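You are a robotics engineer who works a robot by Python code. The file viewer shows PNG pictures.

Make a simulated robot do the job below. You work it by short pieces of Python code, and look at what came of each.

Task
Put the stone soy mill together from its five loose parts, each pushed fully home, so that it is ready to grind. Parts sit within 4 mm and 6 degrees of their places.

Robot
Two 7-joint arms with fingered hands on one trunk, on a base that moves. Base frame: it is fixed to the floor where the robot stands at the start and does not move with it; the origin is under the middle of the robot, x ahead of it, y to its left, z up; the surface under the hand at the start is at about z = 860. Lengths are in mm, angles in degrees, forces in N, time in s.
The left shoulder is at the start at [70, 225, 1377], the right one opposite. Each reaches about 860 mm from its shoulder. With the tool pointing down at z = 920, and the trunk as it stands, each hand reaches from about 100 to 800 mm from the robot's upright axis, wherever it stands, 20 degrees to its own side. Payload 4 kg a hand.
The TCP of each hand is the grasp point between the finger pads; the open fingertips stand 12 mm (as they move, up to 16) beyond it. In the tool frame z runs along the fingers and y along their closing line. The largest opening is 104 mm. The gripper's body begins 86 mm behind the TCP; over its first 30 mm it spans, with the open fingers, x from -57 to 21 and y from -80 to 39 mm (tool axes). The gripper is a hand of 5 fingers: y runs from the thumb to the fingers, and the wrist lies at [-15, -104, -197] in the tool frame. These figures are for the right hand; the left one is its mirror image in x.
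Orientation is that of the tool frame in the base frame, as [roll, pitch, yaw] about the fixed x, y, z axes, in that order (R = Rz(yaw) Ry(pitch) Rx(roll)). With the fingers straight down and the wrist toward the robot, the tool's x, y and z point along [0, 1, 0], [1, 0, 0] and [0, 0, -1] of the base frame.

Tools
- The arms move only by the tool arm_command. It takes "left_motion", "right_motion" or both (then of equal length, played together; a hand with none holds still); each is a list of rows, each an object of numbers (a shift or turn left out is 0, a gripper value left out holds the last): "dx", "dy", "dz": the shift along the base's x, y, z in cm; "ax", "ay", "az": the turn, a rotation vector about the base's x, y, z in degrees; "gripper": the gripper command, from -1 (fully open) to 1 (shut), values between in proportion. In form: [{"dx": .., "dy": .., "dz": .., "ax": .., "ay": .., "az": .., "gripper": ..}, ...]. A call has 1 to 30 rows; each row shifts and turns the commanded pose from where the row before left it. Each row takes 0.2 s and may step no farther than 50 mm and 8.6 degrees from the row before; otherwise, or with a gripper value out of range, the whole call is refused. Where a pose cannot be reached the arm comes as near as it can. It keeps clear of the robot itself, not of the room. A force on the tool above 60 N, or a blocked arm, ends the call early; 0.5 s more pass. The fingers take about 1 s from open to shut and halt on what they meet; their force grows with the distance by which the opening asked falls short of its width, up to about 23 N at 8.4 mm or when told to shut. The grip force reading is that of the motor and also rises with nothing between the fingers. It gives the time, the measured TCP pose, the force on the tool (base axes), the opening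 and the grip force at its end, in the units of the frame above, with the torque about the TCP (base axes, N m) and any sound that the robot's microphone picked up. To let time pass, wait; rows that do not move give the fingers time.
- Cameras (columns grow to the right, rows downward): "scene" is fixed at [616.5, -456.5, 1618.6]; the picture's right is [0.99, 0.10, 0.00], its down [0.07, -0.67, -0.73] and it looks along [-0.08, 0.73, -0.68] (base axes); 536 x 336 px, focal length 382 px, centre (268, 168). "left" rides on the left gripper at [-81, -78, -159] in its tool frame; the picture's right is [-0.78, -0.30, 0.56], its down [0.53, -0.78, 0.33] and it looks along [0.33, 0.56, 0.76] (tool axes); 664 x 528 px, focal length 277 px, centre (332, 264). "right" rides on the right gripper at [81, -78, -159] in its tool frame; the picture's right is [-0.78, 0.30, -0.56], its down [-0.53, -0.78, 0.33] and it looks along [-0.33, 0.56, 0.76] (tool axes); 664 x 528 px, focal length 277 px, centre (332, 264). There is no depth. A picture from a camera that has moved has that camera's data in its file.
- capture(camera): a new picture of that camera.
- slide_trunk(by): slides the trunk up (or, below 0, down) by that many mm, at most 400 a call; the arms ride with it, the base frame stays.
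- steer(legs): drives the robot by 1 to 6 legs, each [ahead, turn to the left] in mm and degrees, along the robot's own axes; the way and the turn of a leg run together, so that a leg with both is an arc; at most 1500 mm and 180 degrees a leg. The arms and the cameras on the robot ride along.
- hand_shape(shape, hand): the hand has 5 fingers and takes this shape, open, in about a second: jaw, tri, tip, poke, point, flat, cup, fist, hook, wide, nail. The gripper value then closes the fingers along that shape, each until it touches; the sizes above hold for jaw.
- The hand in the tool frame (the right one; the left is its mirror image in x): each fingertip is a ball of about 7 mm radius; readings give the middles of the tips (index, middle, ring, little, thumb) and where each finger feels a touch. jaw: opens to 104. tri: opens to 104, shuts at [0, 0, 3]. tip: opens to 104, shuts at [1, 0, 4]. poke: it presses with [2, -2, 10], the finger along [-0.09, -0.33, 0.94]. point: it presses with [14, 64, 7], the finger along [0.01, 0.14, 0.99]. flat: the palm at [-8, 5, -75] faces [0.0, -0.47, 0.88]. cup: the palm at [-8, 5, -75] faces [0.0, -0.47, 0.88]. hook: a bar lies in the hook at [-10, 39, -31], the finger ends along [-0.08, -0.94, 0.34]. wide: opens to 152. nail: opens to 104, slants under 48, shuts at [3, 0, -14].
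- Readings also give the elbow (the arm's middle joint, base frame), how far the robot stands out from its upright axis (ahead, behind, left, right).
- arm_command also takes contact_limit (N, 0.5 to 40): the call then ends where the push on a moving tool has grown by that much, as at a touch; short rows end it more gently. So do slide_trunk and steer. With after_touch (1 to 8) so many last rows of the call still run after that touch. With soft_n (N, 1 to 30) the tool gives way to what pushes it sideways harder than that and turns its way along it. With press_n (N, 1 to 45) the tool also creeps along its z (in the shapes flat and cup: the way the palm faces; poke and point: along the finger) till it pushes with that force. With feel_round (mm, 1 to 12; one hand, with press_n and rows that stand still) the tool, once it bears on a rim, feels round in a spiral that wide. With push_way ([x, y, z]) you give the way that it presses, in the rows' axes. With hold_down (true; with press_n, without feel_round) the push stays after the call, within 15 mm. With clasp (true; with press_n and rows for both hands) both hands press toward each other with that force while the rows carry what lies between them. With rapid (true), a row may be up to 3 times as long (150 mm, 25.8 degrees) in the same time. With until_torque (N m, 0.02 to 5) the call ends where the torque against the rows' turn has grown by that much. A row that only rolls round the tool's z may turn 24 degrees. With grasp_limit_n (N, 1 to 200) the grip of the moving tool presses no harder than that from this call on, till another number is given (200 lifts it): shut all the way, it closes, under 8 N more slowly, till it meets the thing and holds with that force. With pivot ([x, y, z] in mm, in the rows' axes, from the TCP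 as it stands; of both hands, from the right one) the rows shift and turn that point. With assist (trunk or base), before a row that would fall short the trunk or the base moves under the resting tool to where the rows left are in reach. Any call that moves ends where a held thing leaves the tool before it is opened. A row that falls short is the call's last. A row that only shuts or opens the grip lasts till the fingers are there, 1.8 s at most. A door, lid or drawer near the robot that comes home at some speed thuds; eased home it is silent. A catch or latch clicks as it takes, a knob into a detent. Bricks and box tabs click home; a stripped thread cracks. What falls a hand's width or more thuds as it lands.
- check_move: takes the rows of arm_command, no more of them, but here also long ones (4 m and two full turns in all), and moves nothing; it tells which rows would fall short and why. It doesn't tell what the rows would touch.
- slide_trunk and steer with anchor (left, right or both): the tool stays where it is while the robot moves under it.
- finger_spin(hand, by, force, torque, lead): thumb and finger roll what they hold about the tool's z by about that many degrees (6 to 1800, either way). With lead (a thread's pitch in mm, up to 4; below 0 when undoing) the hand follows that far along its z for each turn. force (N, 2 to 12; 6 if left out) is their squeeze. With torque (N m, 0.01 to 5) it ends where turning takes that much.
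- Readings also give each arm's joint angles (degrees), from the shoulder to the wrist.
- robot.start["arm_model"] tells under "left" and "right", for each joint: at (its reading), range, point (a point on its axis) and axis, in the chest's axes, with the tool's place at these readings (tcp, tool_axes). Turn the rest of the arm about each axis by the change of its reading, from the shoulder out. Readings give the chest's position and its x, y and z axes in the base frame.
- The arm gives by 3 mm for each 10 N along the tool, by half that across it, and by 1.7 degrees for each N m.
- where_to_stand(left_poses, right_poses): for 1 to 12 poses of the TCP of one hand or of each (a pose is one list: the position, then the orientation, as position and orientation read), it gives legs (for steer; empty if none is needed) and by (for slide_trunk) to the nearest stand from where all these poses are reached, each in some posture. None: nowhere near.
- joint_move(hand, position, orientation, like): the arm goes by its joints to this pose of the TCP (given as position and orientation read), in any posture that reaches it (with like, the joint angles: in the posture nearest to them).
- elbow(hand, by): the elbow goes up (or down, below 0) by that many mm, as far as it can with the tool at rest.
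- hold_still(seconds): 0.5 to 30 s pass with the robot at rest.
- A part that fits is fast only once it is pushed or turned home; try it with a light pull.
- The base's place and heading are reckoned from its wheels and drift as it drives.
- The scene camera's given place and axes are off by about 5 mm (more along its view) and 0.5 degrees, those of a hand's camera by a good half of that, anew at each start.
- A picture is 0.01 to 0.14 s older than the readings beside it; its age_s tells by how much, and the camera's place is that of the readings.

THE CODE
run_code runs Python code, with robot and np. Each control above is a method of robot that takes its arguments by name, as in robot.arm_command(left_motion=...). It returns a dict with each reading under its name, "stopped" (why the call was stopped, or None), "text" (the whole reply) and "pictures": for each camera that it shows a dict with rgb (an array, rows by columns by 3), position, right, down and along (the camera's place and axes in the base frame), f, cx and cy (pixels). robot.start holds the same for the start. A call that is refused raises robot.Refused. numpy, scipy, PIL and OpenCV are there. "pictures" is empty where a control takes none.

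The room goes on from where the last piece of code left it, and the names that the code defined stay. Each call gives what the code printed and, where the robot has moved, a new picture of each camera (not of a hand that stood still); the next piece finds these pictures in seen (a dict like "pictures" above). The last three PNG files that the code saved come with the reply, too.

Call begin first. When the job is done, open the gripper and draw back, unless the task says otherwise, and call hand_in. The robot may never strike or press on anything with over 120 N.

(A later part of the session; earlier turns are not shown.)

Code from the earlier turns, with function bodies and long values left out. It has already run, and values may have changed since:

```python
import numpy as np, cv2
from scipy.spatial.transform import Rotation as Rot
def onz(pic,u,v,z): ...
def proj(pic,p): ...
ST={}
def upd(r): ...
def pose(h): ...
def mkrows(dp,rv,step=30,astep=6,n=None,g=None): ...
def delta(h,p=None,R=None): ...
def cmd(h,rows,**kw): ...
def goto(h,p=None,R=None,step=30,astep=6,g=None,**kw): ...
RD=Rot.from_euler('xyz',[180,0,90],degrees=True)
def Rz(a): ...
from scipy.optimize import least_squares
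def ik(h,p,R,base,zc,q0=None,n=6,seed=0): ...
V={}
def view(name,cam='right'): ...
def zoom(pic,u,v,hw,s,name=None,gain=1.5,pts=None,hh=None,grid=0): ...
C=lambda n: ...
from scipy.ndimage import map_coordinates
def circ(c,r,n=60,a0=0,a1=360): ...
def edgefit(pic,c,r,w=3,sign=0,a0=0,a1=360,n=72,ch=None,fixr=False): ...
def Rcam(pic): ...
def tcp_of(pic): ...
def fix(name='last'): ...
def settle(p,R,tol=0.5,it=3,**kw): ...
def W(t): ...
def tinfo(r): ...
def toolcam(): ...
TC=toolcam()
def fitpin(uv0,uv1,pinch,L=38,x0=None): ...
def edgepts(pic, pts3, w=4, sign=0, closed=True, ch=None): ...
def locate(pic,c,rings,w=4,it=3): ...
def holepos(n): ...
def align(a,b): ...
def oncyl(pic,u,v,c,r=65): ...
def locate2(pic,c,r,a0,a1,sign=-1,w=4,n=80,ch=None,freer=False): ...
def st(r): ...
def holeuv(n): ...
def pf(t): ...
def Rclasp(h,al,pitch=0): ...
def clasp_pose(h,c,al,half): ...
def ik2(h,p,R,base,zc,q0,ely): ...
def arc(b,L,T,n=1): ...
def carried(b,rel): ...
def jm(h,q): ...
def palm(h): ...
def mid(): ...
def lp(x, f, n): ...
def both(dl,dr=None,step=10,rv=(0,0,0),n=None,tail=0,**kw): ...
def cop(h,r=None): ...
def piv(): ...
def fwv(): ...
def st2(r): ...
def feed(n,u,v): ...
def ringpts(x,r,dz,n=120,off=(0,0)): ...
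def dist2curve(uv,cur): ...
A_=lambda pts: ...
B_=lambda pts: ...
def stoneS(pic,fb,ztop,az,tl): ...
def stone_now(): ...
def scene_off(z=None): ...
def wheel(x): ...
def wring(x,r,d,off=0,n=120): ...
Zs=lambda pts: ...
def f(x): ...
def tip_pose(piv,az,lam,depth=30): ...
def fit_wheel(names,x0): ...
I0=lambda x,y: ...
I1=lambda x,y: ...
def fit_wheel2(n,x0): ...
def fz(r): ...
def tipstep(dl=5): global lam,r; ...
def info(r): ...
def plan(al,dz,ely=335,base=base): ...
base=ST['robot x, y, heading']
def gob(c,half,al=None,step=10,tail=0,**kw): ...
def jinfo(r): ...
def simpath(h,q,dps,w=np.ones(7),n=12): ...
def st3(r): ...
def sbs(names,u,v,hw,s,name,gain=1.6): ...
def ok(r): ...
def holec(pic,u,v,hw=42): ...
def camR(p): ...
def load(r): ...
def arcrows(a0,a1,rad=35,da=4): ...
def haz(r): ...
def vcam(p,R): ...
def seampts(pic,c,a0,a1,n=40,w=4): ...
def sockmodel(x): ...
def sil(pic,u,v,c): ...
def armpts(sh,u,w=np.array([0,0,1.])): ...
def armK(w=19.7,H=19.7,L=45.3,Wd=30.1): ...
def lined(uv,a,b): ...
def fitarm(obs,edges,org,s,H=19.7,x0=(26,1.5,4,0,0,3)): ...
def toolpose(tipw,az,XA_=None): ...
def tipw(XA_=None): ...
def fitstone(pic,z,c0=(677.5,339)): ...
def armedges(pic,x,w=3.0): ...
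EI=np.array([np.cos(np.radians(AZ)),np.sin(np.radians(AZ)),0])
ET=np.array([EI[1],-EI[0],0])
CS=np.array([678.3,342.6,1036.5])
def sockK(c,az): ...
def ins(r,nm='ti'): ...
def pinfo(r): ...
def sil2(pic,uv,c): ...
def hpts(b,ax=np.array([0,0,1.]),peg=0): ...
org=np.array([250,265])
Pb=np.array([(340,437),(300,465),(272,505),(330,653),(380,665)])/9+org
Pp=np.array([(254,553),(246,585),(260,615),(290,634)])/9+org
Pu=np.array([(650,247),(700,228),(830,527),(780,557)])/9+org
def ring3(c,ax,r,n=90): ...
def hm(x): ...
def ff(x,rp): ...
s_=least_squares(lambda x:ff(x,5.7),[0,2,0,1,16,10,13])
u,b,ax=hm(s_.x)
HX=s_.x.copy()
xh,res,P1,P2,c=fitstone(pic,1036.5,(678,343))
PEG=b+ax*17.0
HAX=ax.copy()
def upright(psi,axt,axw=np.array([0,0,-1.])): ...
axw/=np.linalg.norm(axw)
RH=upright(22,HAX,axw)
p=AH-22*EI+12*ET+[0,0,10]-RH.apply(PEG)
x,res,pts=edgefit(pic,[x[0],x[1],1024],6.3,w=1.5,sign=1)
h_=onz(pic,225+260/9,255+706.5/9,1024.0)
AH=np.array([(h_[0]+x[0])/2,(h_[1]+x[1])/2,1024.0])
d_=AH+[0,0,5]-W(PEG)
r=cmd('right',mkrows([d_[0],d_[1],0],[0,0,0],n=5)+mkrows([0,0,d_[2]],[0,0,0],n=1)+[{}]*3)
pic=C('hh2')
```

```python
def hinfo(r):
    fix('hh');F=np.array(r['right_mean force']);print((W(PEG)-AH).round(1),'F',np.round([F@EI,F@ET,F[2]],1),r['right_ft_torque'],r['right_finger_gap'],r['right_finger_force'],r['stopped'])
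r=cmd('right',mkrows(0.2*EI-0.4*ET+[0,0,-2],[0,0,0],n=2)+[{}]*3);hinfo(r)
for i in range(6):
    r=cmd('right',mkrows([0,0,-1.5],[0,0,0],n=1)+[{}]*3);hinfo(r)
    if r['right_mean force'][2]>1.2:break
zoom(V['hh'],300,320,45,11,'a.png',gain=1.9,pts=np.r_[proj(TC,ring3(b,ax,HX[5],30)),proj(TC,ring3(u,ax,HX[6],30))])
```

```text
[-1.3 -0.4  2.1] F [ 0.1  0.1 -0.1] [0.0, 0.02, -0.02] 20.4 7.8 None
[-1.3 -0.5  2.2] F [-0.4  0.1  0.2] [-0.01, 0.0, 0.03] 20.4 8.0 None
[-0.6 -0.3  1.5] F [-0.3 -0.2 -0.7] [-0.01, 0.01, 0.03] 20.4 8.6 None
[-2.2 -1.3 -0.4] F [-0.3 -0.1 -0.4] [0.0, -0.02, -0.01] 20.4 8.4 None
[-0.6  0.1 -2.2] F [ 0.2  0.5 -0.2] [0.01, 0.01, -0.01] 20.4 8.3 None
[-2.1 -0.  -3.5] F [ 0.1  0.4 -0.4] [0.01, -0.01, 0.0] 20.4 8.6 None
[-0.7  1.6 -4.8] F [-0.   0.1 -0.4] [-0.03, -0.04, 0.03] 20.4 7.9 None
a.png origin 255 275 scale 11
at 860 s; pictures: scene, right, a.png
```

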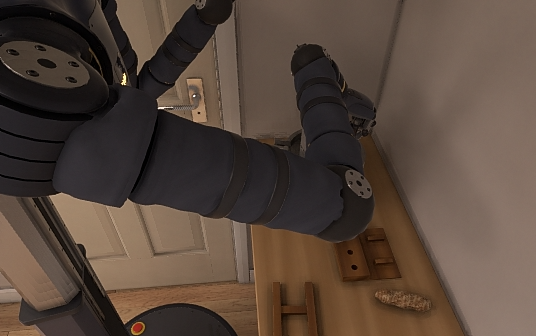

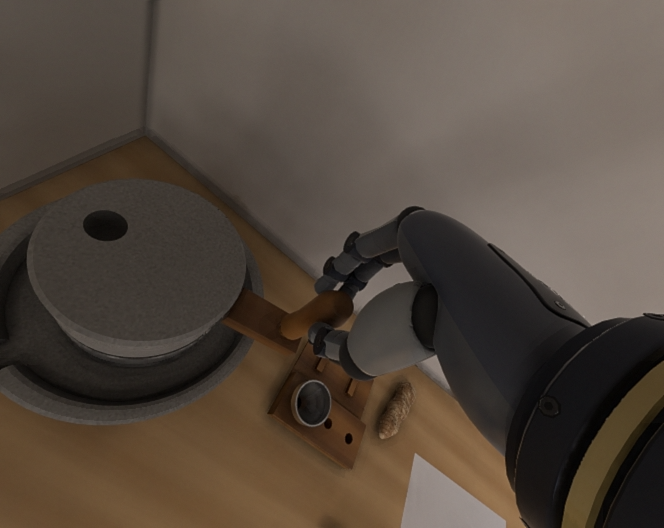

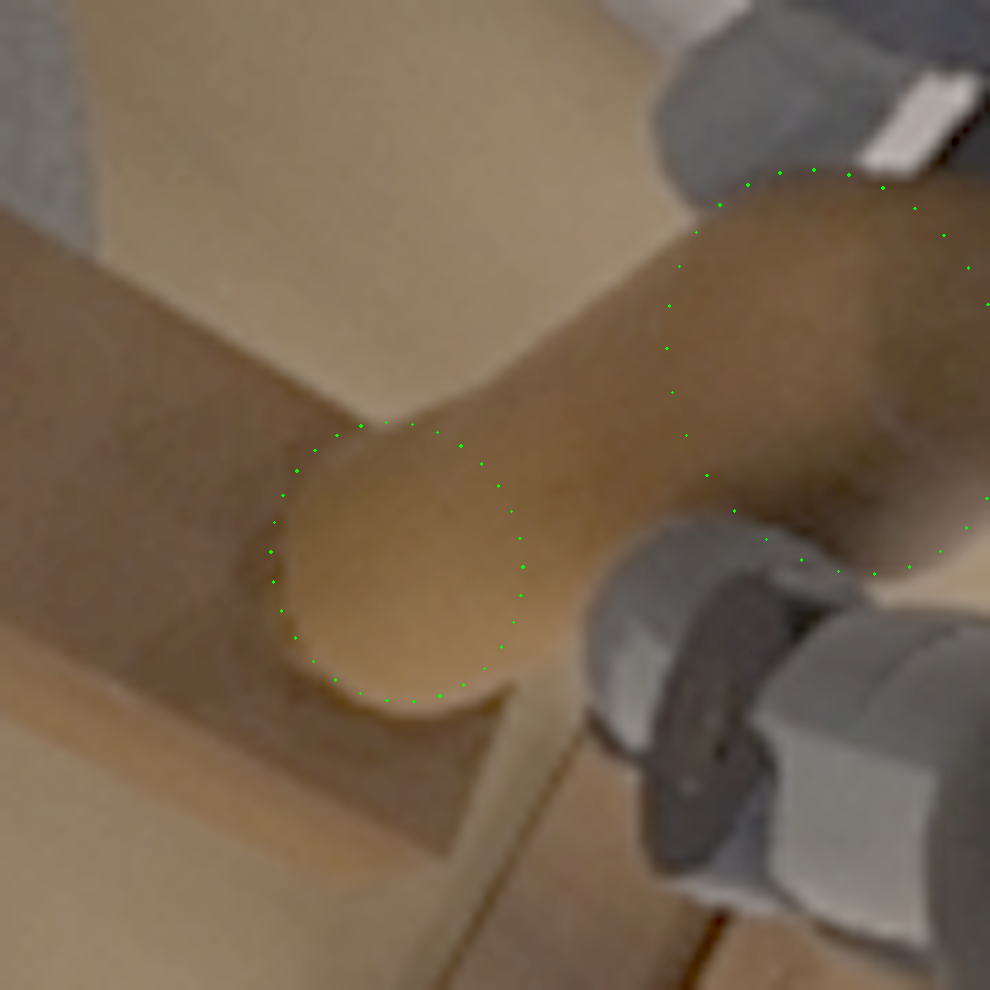

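```python
for i in range(10):
    r=cmd('right',mkrows([0,0,-2],[0,0,0],n=2)+[{}]*3);hinfo(r)
    if r['right_mean force'][2]>3:break
zoom(V['hh'],300,320,45,11,'a.png',gain=1.9,pts=np.r_[proj(TC,ring3(b,ax,HX[5],30)),proj(TC,ring3(u,ax,HX[6],30))])
```

```text
[-0.6 -0.3 -8.7] F [-0.3 -0.1 -0.2] [0.02, 0.0, 0.02] 19.6 8.3 None
[-0.1 -0.  -9.7] F [-0.1  0.1 -0.5] [0.0, -0.01, -0.02] 19.6 8.4 None
[ -1.7  -0.1 -11.1] F [ 0.1  0.  -0.4] [0.01, -0.03, 0.01] 19.6 7.9 None
[ -1.1  -0.2 -13.7] F [-0.1  0.3 -0.2] [0.0, 0.02, 0.01] 19.6 8.3 None
[ -2.2  -1.3 -16.4] F [-0.2  0.2 -0.6] [0.01, 0.04, 0.01] 19.6 8.6 None
[ -0.9  -0.3 -17.9] F [-0.1  0.2 -0.4] [-0.03, 0.03, -0.03] 19.6 8.4 None
[ -0.7  -0.9 -19.8] F [-0.3 -0.3  0.7] [0.03, -0.03, 0.01] 19.6 8.0 None
[  0.1  -0.  -20.3] F [-0.4  0.2  2.2] [0.04, -0.02, 0.0] 20.7 12.1 None
[ -1.1  -1.3 -21.2] F [-0.5  0.8  5. ] [0.02, -0.03, 0.03] 21.1 12.0 None
a.png origin 255 275 scale 11
at 870 s; pictures: scene, right, a.png
```

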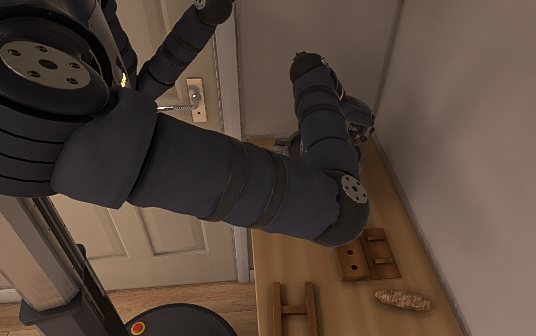

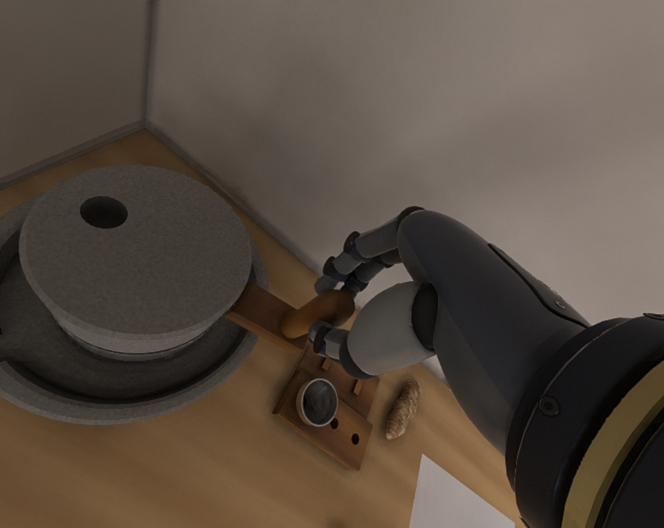

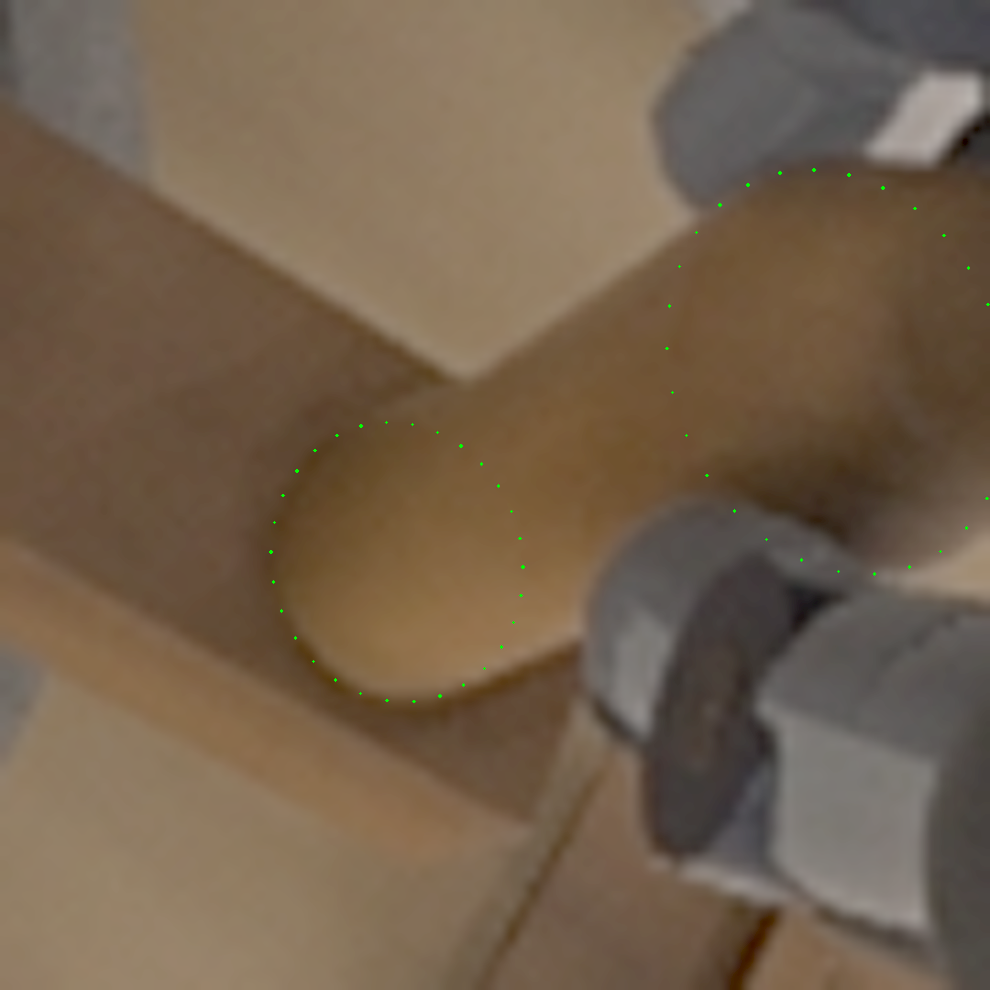

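```python
r=cmd('right',mkrows([0,0,2.5],[0,0,0],n=2)+[{}]*2);hinfo(r)
r=cmd('right',[{'gripper':0.5},{},{}]);st(r)
r=cmd('right',[{'gripper':0.1},{},{}]);st(r)
r=cmd('right',mkrows([0,0,55],[0,0,0],n=7)+[{}]);st(r)
r=upd(robot.hand_shape(shape='jaw',hand='right'))
r=upd(robot.hand_shape(shape='poke',hand='right'));r=cmd('right',[{}]*3);print(r['right_fingertips'])
fix('a');pic=C('a')
HB2=AH.copy();HB2[2]=1023
zoom(pic,300,330,70,7,'a.png',gain=1.9,pts=proj(pic,hpts(HB2)));jinfo(r)
```

```text
[ -1.1  -1.4 -21. ] F [-0.5  0.5  3.5] [0.0, -0.03, -0.02] 21.1 12.0 None
872.1 [716.9, 232.1, 1082.8] [177.9, -1.1, 111.7] [-0.03, -0.16, 1.17] [-0.03, 0.0, 0.02] 25.4 0.1 None None
873.4 [717.0, 232.2, 1083.1] [177.9, -1.1, 111.7] [0.28, 0.15, 0.04] [0.02, -0.01, 0.01] 45.9 0.1 None None
875.3 [718.5, 231.1, 1137.7] [177.9, -1.1, 111.7] None [-0.01, 0.02, 0.01] 45.9 0.0 None None
[[2.9, 0.6, 3.5], [-8.7, -3.5, -46.9], [-25.9, -6.8, -54.3], [-38.0, -8.8, -61.3], [6.6, -2.5, -40.6]]
a.png origin 230 260 scale 7
  L [3.8, 17.4, -6.2, 140.7, 72.5, 19.0, 6.9] [ 206.8  294.5 1120.6] wall 155 R [61.5, 8.4, -75.3, 93.4, 23.6, -91.9, 77.2] [671.8, -128.3, 1281.8] chest 1435.2
at 879 s; pictures: scene, right, a.png
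```

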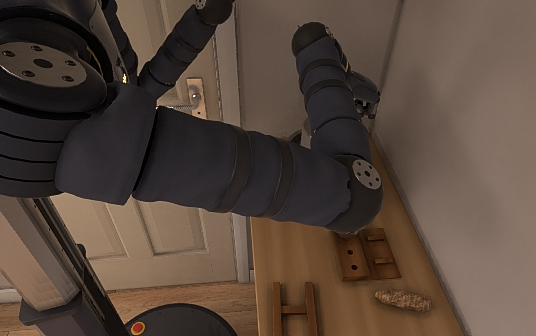

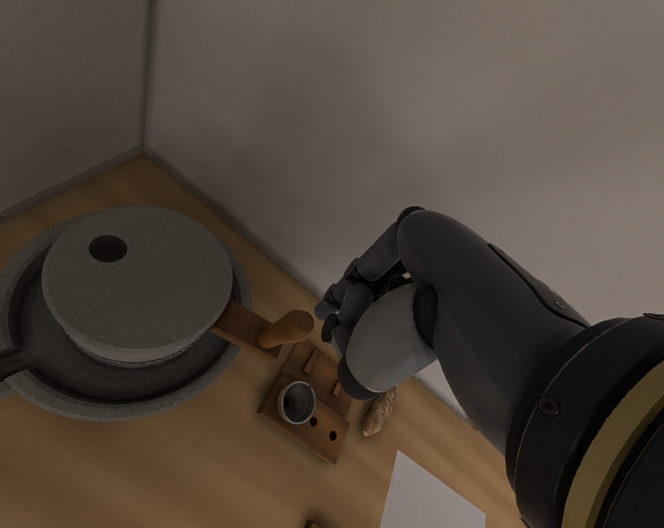

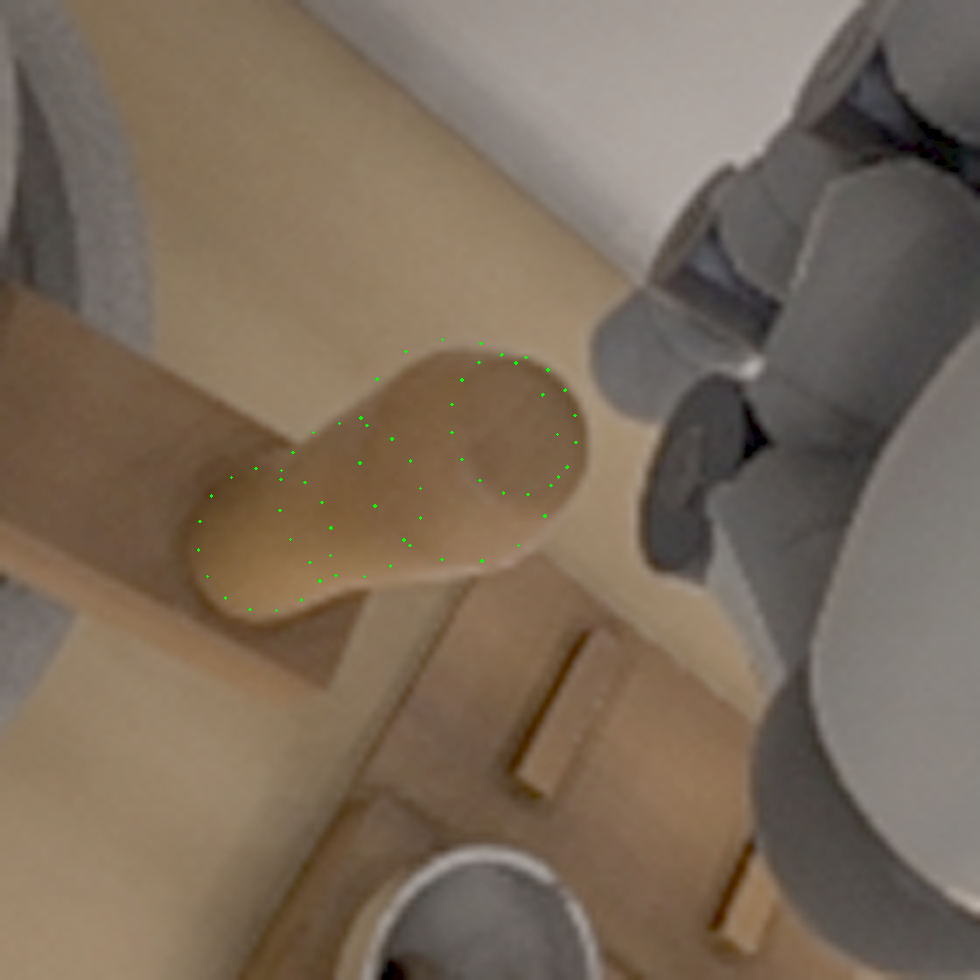

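```python
HT_=onz(pic,230+527/7,260+436/7,1098.3);print(HT_)
p,R=pose('right');tipc=np.array(ST['right_fingertips'][0])
d_=HT_+[0,0,15]-W(tipc+[0,1.5,0])
r=cmd('right',mkrows([d_[0],d_[1],0],[0,0,0],n=1)+mkrows([0,0,d_[2]],[0,0,0],n=4)+[{}]*2);st(r)
for i in range(10):
    r=cmd('right',mkrows([0,0,-2],[0,0,0],n=2)+[{}]*3);fix();print(W(r['right_fingertips'][0]).round(1),r['right_mean force'],r.get('right_touch'))
    if r['right_mean force'][2]>9:break
view('a');zoom(V['a'],290,320,70,7,'a.png',gain=1.9)
r=cmd('right',mkrows([0,0,30],[0,0,0],n=6)+[{}]);st(r)
```

```text
[ 722.08522109  232.34172965 1098.3       ]
880.5 [720.1, 229.3, 1118.0] [177.9, -1.1, 111.7] [-0.4, 0.26, 0.13] [0.02, 0.01, 0.0] 0.0 0.0 None None
[ 718.7  231.5 1111.6] [0.05, 0.05, 0.16] None
[ 718.1  231.3 1109.7] [-0.16, 0.18, 0.16] None
[ 719.3  231.  1108.9] [0.2, -0.23, 0.11] None
[ 718.1  230.6 1107.6] [0.28, 0.05, 2.26] [[4.4, 4.1, 11.0], None, None, None, None]
[ 719.   231.3 1107. ] [0.43, 0.32, 4.57] [[4.8, 3.8, 10.9], None, None, None, None]
[ 719.4  230.5 1106. ] [0.73, 0.63, 7.53] [[5.0, 3.0, 9.5], None, None, None, None]
[ 719.6  231.7 1108.4] [0.55, 0.02, 11.31] [[4.7, 3.3, 11.6], None, None, None, None]
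a.png origin 220 250 scale 7
890.5 [718.7, 227.8, 1133.6] [177.8, -1.1, 111.8] None [0.01, -0.01, -0.03] 0.0 0.0 None None
at 891 s; pictures: scene, right, a.png
```

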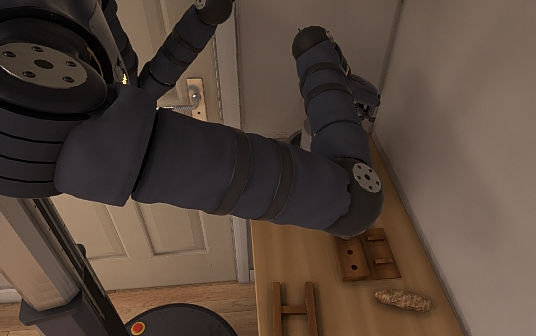

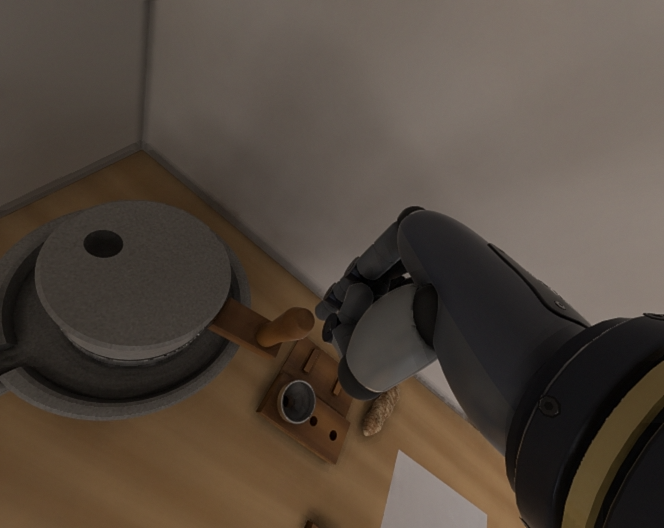

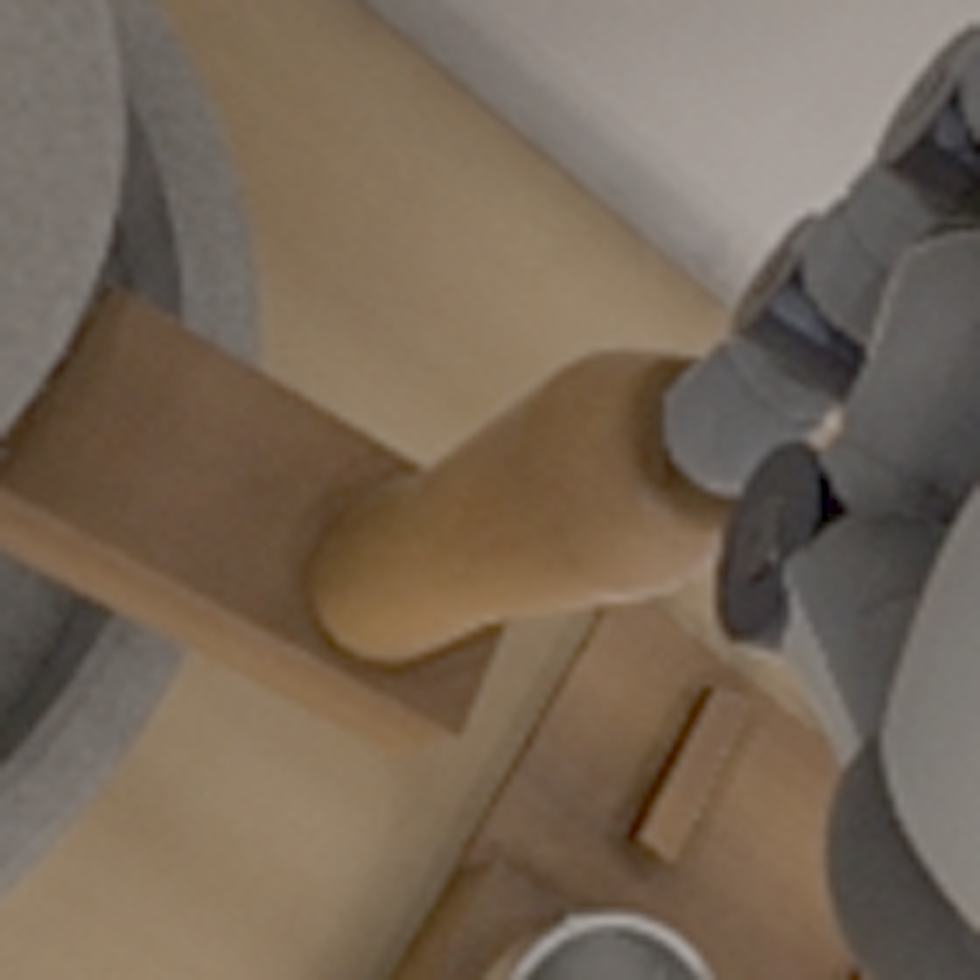

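```python
RI=Rz(20)*RD
r=goto('right',[745,120,1130],RI,step=15)
r=upd(robot.hand_shape(shape='tri',hand='right'))
r=goto('right',[765,85,985],RI,step=15,g=-0.3);r=cmd('right',[{}]*2);jinfo(r)
fix('f1')
def rimfit(pic,c,R0=25.3,w=2.5):
    # bright rim ridge
    g=cv2.GaussianBlur(pic['rgb'][...,2].astype(float),(0,0),0.5);P=[]
    for a in np.radians(np.arange(0,360,6)):
        rr=np.arange(R0-w,R0+w,0.05);p=np.array(c)+np.c_[rr*np.cos(a),rr*np.sin(a),0*rr];uv=proj(pic,p)
        if uv.min()<2 or uv[:,0].max()>662 or uv[:,1].max()>526: continue
        P.append(uv[np.argmax(map_coordinates(g,[uv[:,1]-.5,uv[:,0]-.5],order=1))])
    return np.array(P)
FC=np.array([737.5,124.5,917.5])
for nm in ['f1','g0','g1','s2','h1','s3']:
    pic=C(nm);c=FC.copy()
    for it in range(2):
        P=rimfit(pic,c,24.5,4 if it==0 else 2)
        s_=least_squares(lambda x:dist2curve(P,proj(pic,circ([x[0],x[1],FC[2]],x[2],120))),[c[0],c[1],24.5],loss='cauchy',f_scale=0.4);c[:2]=s_.x[:2]
    print(nm,s_.x.round(2),np.median(abs(s_.fun)).round(2),pic['position'].round())
pic=C('f1');u,v=proj(pic,FC);zoom(pic,u,v,60,8,'a.png',gain=1.9,pts=proj(pic,circ(FC,24.5,30)))
```

```text
L [3.7, 17.7, -6.4, 140.6, 72.1, 19.5, 7.4] [ 204.   293.4 1124.3] wall 155 R [46.1, 30.3, -78.5, 96.1, 15.1, -71.3, 77.7] [652.5, -271.5, 1234.6] chest 1436.7
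f1 [736.46 124.08  24.84] 0.15 [ 666.  131. 1139.]
g0 [739.42 124.26  24.73] 0.24 [ 729.  142. 1039.]
g1 [738.4  123.88  25.09] 0.14 [ 729.  142. 1142.]
s2 [736.43 124.61  24.88] 0.17 [ 671.  174. 1155.]
h1 [739.41 125.14  25.02] 0.15 [ 612.   19. 1102.]
s3 [738.65 125.38  25.11] 0.18 [ 661.  121. 1122.]
a.png origin 170 254 scale 8
at 897 s; pictures: scene, right, a.png
```

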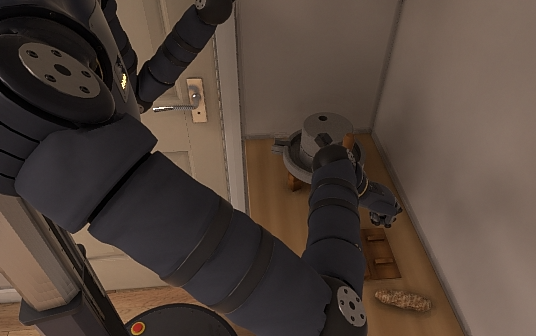

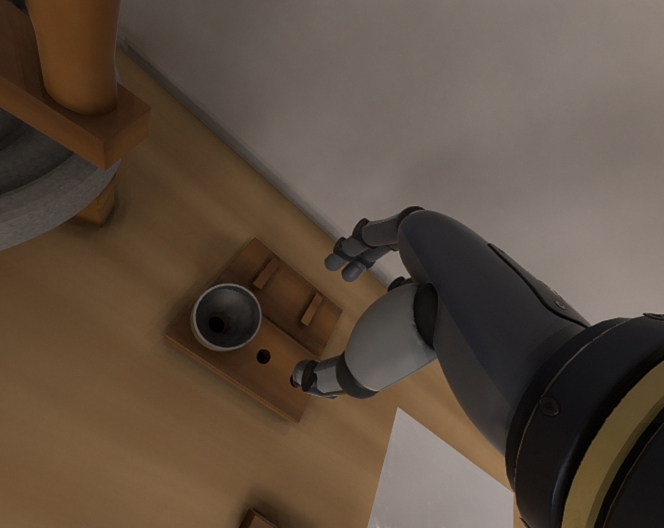

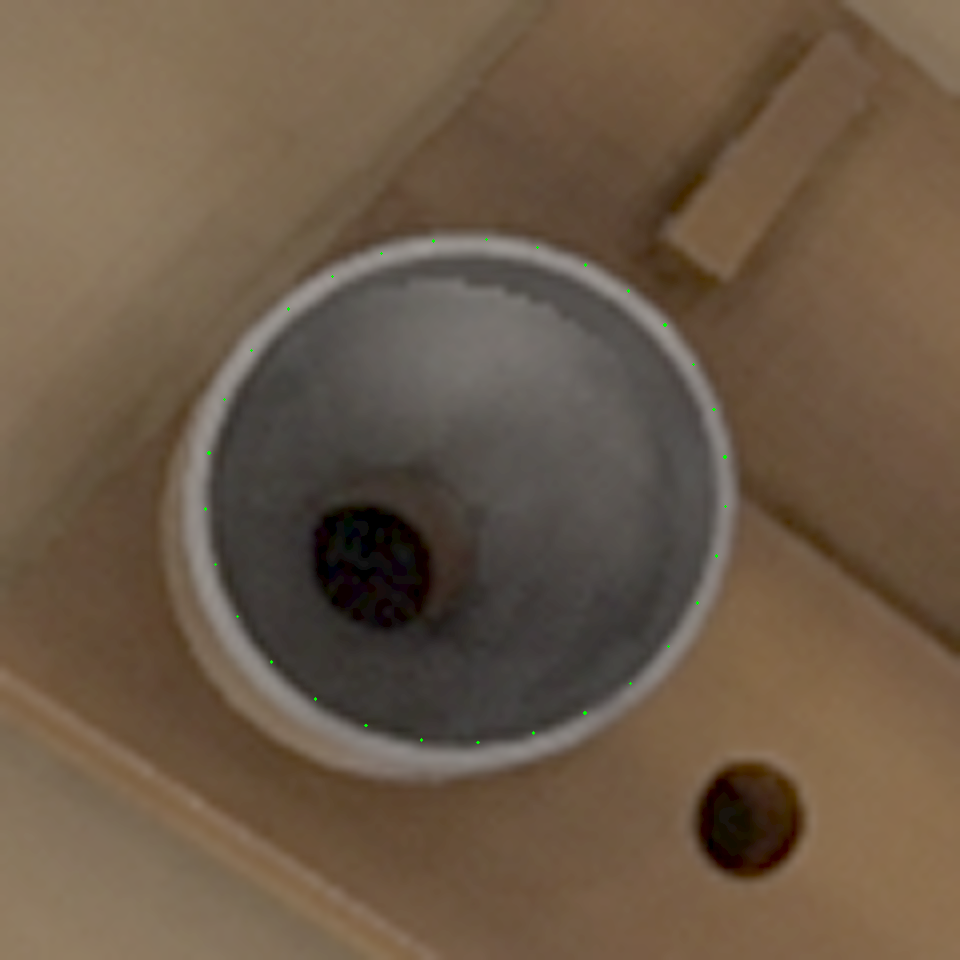

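```python
def funnel_in_tool(nm,z=917.5,c0=None):
    pic=C(nm);c=np.array(FC if c0 is None else c0,float);c[2]=z
    for it in range(2):
        P=rimfit(pic,c,25,4 if it==0 else 2)
        s_=least_squares(lambda x:dist2curve(P,proj(pic,circ([x[0],x[1],z],x[2],120))),[c[0],c[1],25],loss='cauchy',f_scale=0.4);c[:2]=s_.x[:2]
    p,R=tcp_of(V[nm]);return c,R.inv().apply(c-p),s_.x[2]
r=goto('right',[735.5,123.5,945],RI,step=10);r=cmd('right',[{}]*2);print(r['right_fingertips'])
fix('f2');c,ct,rr=funnel_in_tool('f2');print(c,ct,rr)
p,R=pose('right');d_=R.apply([ct[0]+0.3,ct[1]-2.3,0]);d_[2]=0
r=cmd('right',mkrows(d_,[0,0,0],n=1)+[{}])
r=cmd('right',mkrows([0,0,915.5-p[2]],[0,0,0],n=7),contact_limit=2.5);st(r)
fix('f3');print(funnel_in_tool('f3'))
zoom(V['f3'],325,320,75,6.5,'a.png',gain=1.9)
```

```text
[[8.1, 39.6, 3.5], [-7.2, 41.4, 3.8], [-24.3, -6.7, -56.3], [-37.2, -8.2, -60.8], [0.1, -41.2, 3.2]]
[737.07448989 125.24121273 917.5       ] [-0.22690208  0.77976023 28.22010131] 24.658678954007012
901.9 [735.7, 123.8, 916.1] [-180.0, 0.0, 109.8] None [0.03, -0.03, -0.01] 69.1 0.0 None None
(array([737.70919648, 124.46201337, 917.5       ]), array([-0.60197389,  2.4898188 , -1.70942529]), np.float64(24.77767007902071))
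a.png origin 250 245 scale 6.5
at 902 s; pictures: scene, right, a.png
```

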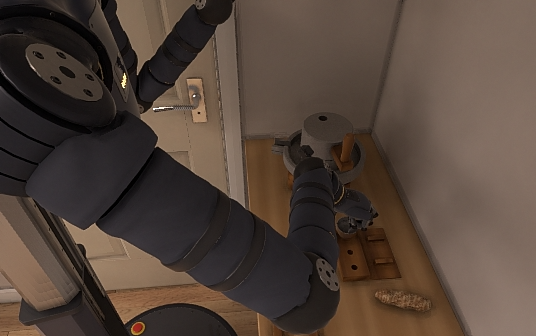

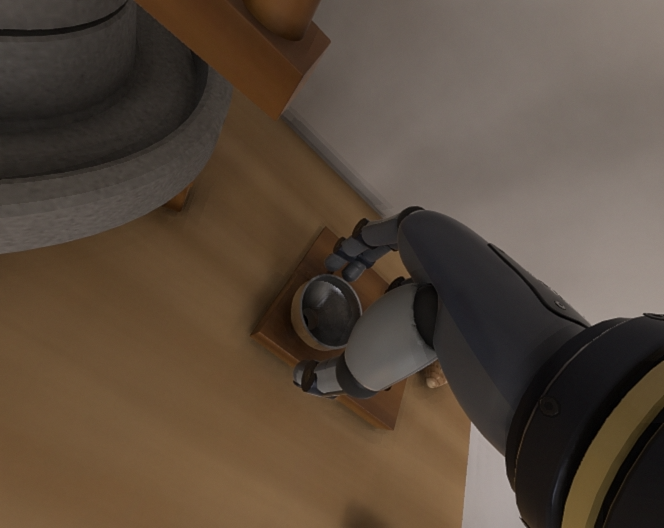

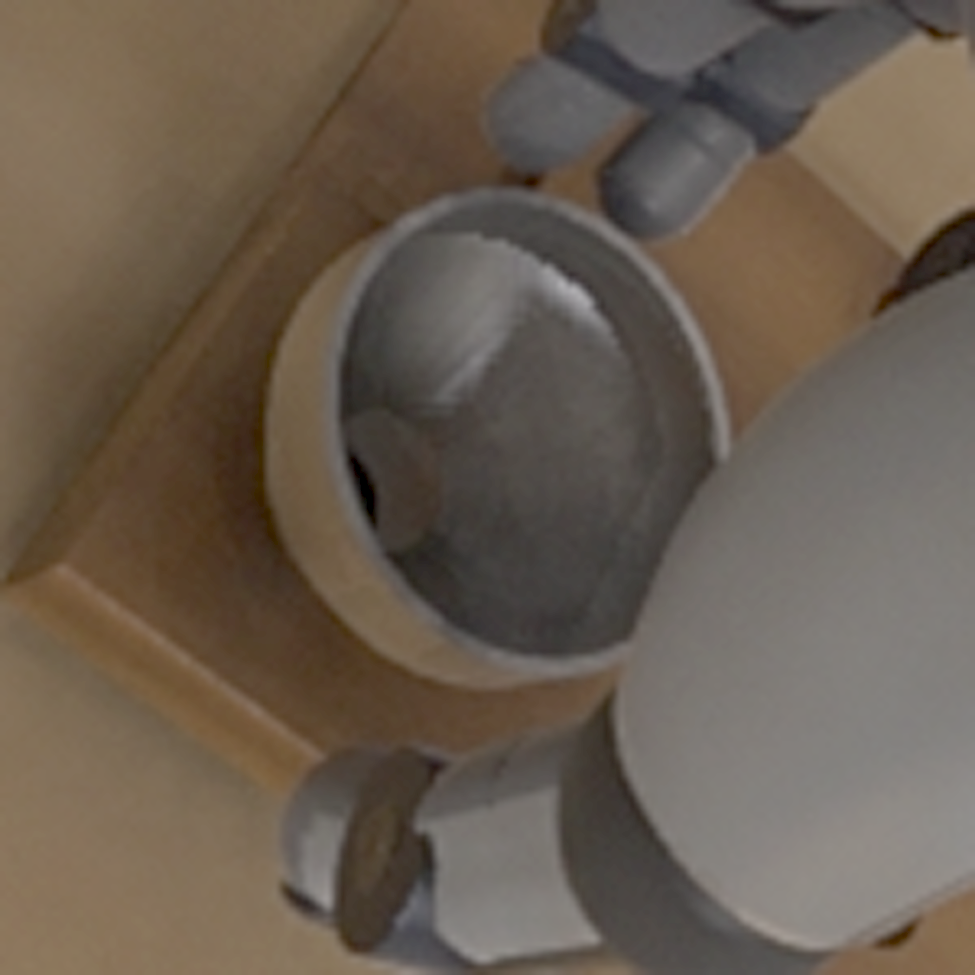

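```python
r=cmd('right',mkrows([0,0,-1],[0,0,0],n=1)+[{'gripper':-0.1},{},{}],grasp_limit_n=9);st(r)
for g_ in [0.0,0.1,0.3]:
    r=cmd('right',[{'gripper':g_},{},{},{}]);st(r)
print(r['right_fingertips']);fix('f4');print(funnel_in_tool('f4'))
for i in range(4):
    r=cmd('right',mkrows([0,0,7],[0,0,0],n=3)+[{}]*2);st(r)
    if r['right_mean force'][2]<-4 or r['stopped']:break
else:
    r=cmd('right',mkrows([0,0,30],[0,0,0],n=5)+[{}]*2);st(r)
fix('f5');sbs(['f4','f5'],325,320,60,6.5,'a.png',gain=1.9)
```

```text
903.4 [735.5, 125.4, 915.5] [-180.0, 0.0, 109.8] [0.06, -0.41, -0.05] [0.02, 0.02, 0.01] 57.0 0.0 None None
904.6 [735.6, 125.3, 915.5] [-180.0, 0.0, 109.8] [-0.39, -0.13, -0.2] [-0.02, 0.0, 0.03] 51.4 0.0 None None
905.9 [735.8, 125.5, 915.6] [-180.0, 0.0, 109.8] [0.4, 0.14, 0.09] [-0.04, 0.02, -0.01] 47.7 0.1 [None, [-8.4, 24.9, 3.4], None, None, None] None
907.2 [735.7, 125.4, 915.3] [-180.0, 0.0, 109.8] [0.29, 0.21, 0.09] [0.0, -0.05, 0.03] 44.7 8.8 [[5.9, 23.4, 3.4], [-8.2, 24.4, 3.6], None, None, [-1.2, -23.9, 2.7]] None
[[9.5, 29.0, 4.1], [-9.4, 30.1, 4.8], [-25.2, -8.2, -62.3], [-35.7, -7.3, -66.7], [0.3, -29.6, 2.7]]
(array([736.24021562, 123.26695318, 917.5       ]), array([-0.88009866,  0.81430148, -2.40590121]), np.float64(24.88839286043155))
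908.3 [736.0, 124.7, 921.0] [-180.0, -0.1, 109.8] [-0.25, -0.03, -0.73] [-0.01, -0.01, 0.02] 44.5 9.1 [[6.6, 24.1, 4.2], [-8.2, 24.5, 4.2], None, None, [-0.9, -24.4, 2.8]] None
909.4 [735.3, 124.6, 930.0] [-180.0, 0.0, 109.8] [0.32, 0.0, -0.61] [0.01, 0.01, 0.01] 44.5 9.0 [[5.7, 24.4, 3.8], [-8.0, 25.2, 4.0], None, None, [-0.8, -23.8, 3.2]] None
910.5 [737.7, 124.7, 936.1] [-180.0, -0.1, 109.8] [0.09, 0.23, -0.38] [-0.03, -0.03, -0.01] 44.5 9.0 [[5.6, 24.8, 4.3], [-8.3, 25.1, 3.5], None, None, [-1.3, -23.8, 3.4]] None
911.6 [736.4, 124.3, 943.2] [179.9, 0.2, 109.7] [-0.28, -0.17, -0.55] [-0.01, -0.01, -0.03] 44.5 9.4 [[5.9, 24.3, 3.9], [-7.9, 25.3, 3.9], None, None, [-1.4, -24.0, 3.3]] None
913.1 [736.1, 124.7, 971.6] [179.9, 0.0, 109.8] [-0.26, -0.39, -0.16] [0.0, -0.02, -0.02] 44.5 9.2 [[5.9, 23.9, 3.9], [-8.2, 24.6, 3.6], None, None, [-1.7, -24.1, 2.4]] None
at 913 s; pictures: scene, right, a.png
```

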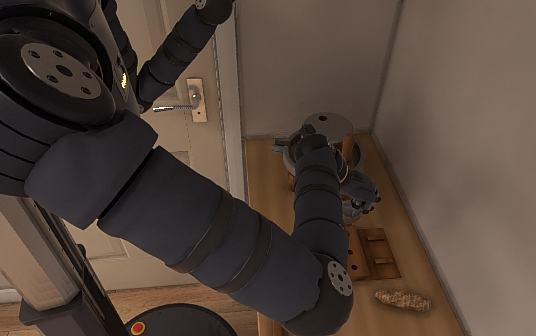

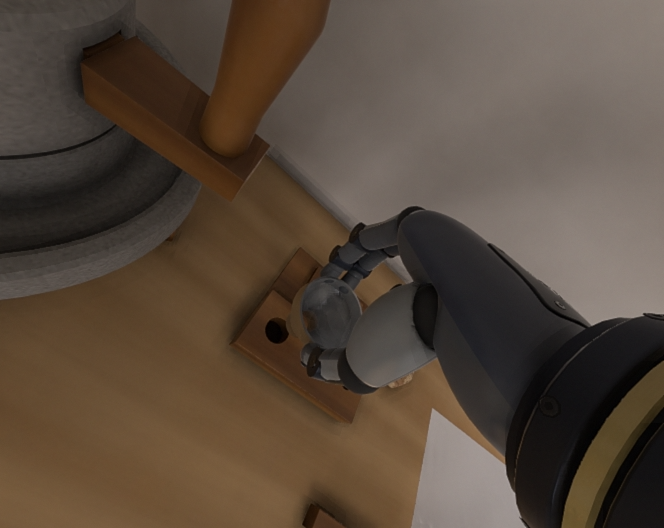

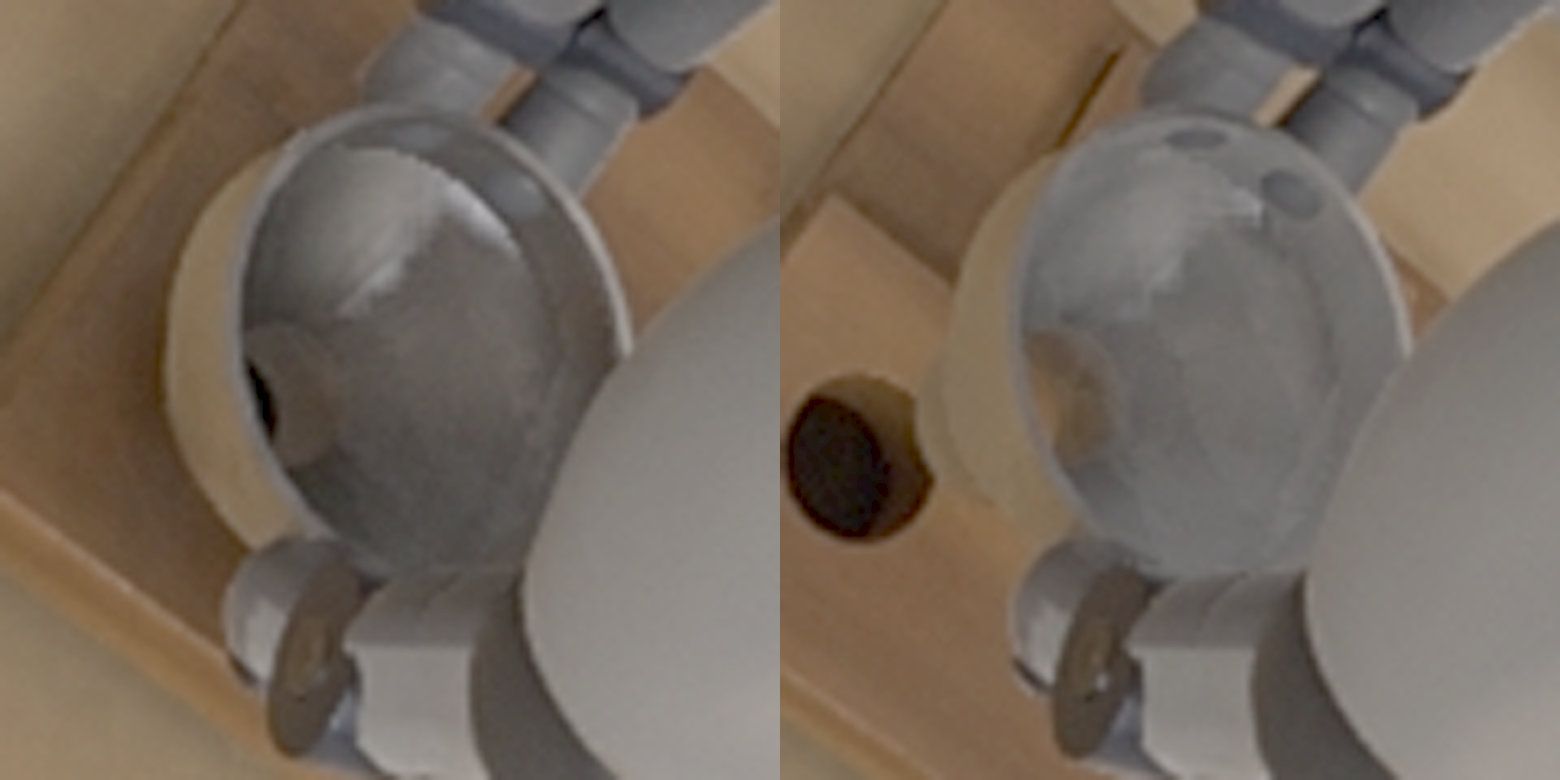

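```python
pic=C('f5');h0=onz(pic,265+(860-780)/6.5,260+457/6.5,879.5);x,res,pts=edgefit(pic,h0,11.5,w=3,sign=1,a0=60,a1=300);print('rack hole',x,res)
P=rimfit(TC|{'rgb':V['f5']['rgb']},[0,0,0]) if 0 else None
FT=np.array([-0.9,0.6,-2.2])
zoom(V['f5'],315,320,45,11,'a.png',gain=1.9,pts=proj(TC,np.r_[ring3(FT,np.array([0,0,1.]),25,40),ring3(FT+[0,0,13],np.array([0,0,1.]),26,40),ring3(FT+[0,0,55],np.array([0,0,1.]),11,24)]))
for psi in [55,70,85]:
    print(psi,ik('right',[665,375,1110],Rz(psi)*RD,base,1437,q0=[60,-3,-85,70,35,-55,40],n=1),ik('right',[665,375,1070],Rz(psi)*RD,base,1437,q0=[60,-3,-85,70,35,-55,40],n=1))
r=goto('right',[660,120,1030],Rz(30)*RD,step=12,astep=3)
r=goto('right',[625,150,1120],Rz(60)*RD,step=12,astep=3);jinfo(r);st(r)
```

```text
rack hole [737.52 124.62  12.03] 0.12
a.png origin 270 275 scale 11
55 [(13, array([ 69., -10., -85.,  63.,  41., -62.,  49.]), array([ 637.,  -29., 1325.]))] [(12, array([ 64., -11., -85.,  59.,  36., -58.,  48.]), array([ 622.,  -28., 1300.]))]
70 [(15, array([ 69.,  -8., -84.,  62.,  51., -55.,  29.]), array([ 644.,  -38., 1324.]))] [(14, array([ 65.,  -9., -83.,  58.,  47., -51.,  27.]), array([ 630.,  -37., 1301.]))]
85 [(15, array([ 70.,  -8., -82.,  57.,  64., -51.,   5.]), array([ 645.,  -39., 1327.]))] [(14, array([ 65.,  -9., -82.,  53.,  62., -48.,   2.]), array([ 632.,  -36., 1305.]))]
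  L [3.8, 17.4, -6.2, 140.7, 72.5, 19.0, 6.9] [ 207.2  293.7 1121.7] wall 156 R [59.0, 27.2, -80.9, 119.5, 33.8, -75.8, 54.1] [686.0, -238.9, 1281.6] chest 1435.9
917.6 [626.0, 151.9, 1121.0] [-179.8, 0.2, 150.0] None [-0.01, -0.04, 0.01] 43.0 8.5 [[6.0, 23.6, 3.1], [-8.7, 24.4, 3.5], None, None, [-2.3, -24.1, 3.3]] None
at 918 s; pictures: scene, right, a.png
```

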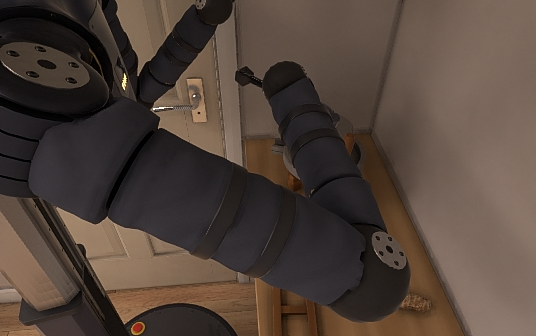

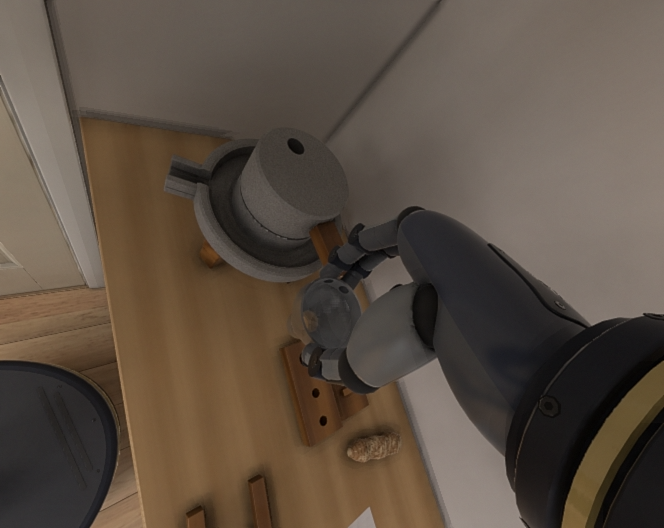

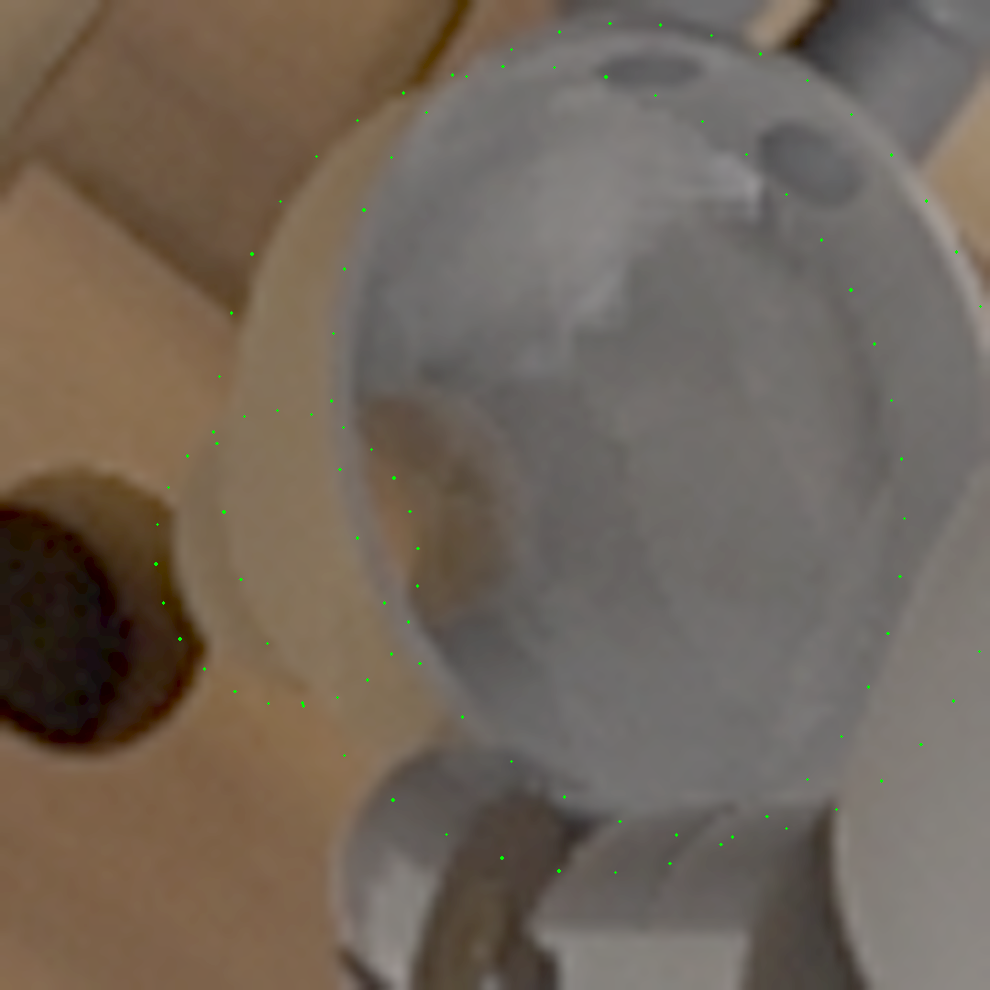

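```python
RF=Rz(70)*RD
FHW=CS+35*EI
p,R=pose('right')
dp,rv=delta('right',[635,300,1112],RF)
rows=mkrows(dp,rv,step=40)+mkrows([FHW[0]-635,FHW[1]-300,0],[0,0,0],step=30)+mkrows([0,0,-45],[0,0,0],step=25)
print(robot.check_move(right_motion=rows)['text'])
r=goto('right',[635,300,1112],RF,step=12,astep=3);jinfo(r);st(r)
r=goto('right',[FHW[0]+22,FHW[1]-22,1100],RF,step=10,astep=3);r=cmd('right',[{}]*2);jinfo(r);st(r)
fix('f6');pic=C('f6')
x,res,pts=edgefit(pic,FHW,11.75,w=4,sign=1);x,res,pts=edgefit(pic,[x[0],x[1],1036.5],11.75,w=2,sign=1);print(x,res)
zoom(pic,290,310,75,6.5,'a.png',gain=1.9,pts=np.r_[proj(pic,pts[::3]),proj(TC,np.r_[ring3(FT,np.array([0,0,1.]),25,40),ring3(FT+[0,0,53],np.array([0,0,1.]),11,24)])])
```

```text
every row is in reach
right fingertips at the last pose, as now bent (base frame): [[666.0, 404.0, 1061.0], [683.0, 399.0, 1061.0], [687.0, 361.0, 1130.0], [698.0, 356.0, 1135.0], [656.0, 346.0, 1062.0]]
  L [3.8, 17.4, -6.2, 140.7, 72.5, 19.1, 7.0] [ 207.2  293.7 1121.7] wall 156 R [63.4, 5.1, -81.0, 87.7, 41.6, -63.9, 38.0] [669.3, -110.2, 1292.3] chest 1436.1
920.7 [634.9, 298.5, 1110.0] [179.9, -0.5, 159.9] None [-0.02, -0.02, -0.01] 43.2 8.8 [[6.5, 24.7, 4.3], [-7.9, 24.6, 4.5], None, None, [-1.0, -23.3, 3.4]] None
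  L [3.5, 18.0, -6.5, 140.5, 71.9, 19.8, 7.7] [ 204.8  293.7 1123.9] wall 155 R [68.0, -4.0, -83.0, 64.2, 50.6, -54.1, 27.1] [658.2, -61.2, 1316.2] chest 1438.1
923.3 [686.0, 354.2, 1100.3] [-179.9, 0.3, 160.0] [-0.13, -0.18, -0.61] [0.01, 0.02, 0.03] 43.2 9.2 [[5.5, 23.8, 4.2], [-8.0, 24.9, 3.9], None, None, [-0.6, -24.3, 2.6]] None
[664.71 375.79  11.75] 0.1
a.png origin 215 235 scale 6.5
at 923 s; pictures: scene, right, a.png
```

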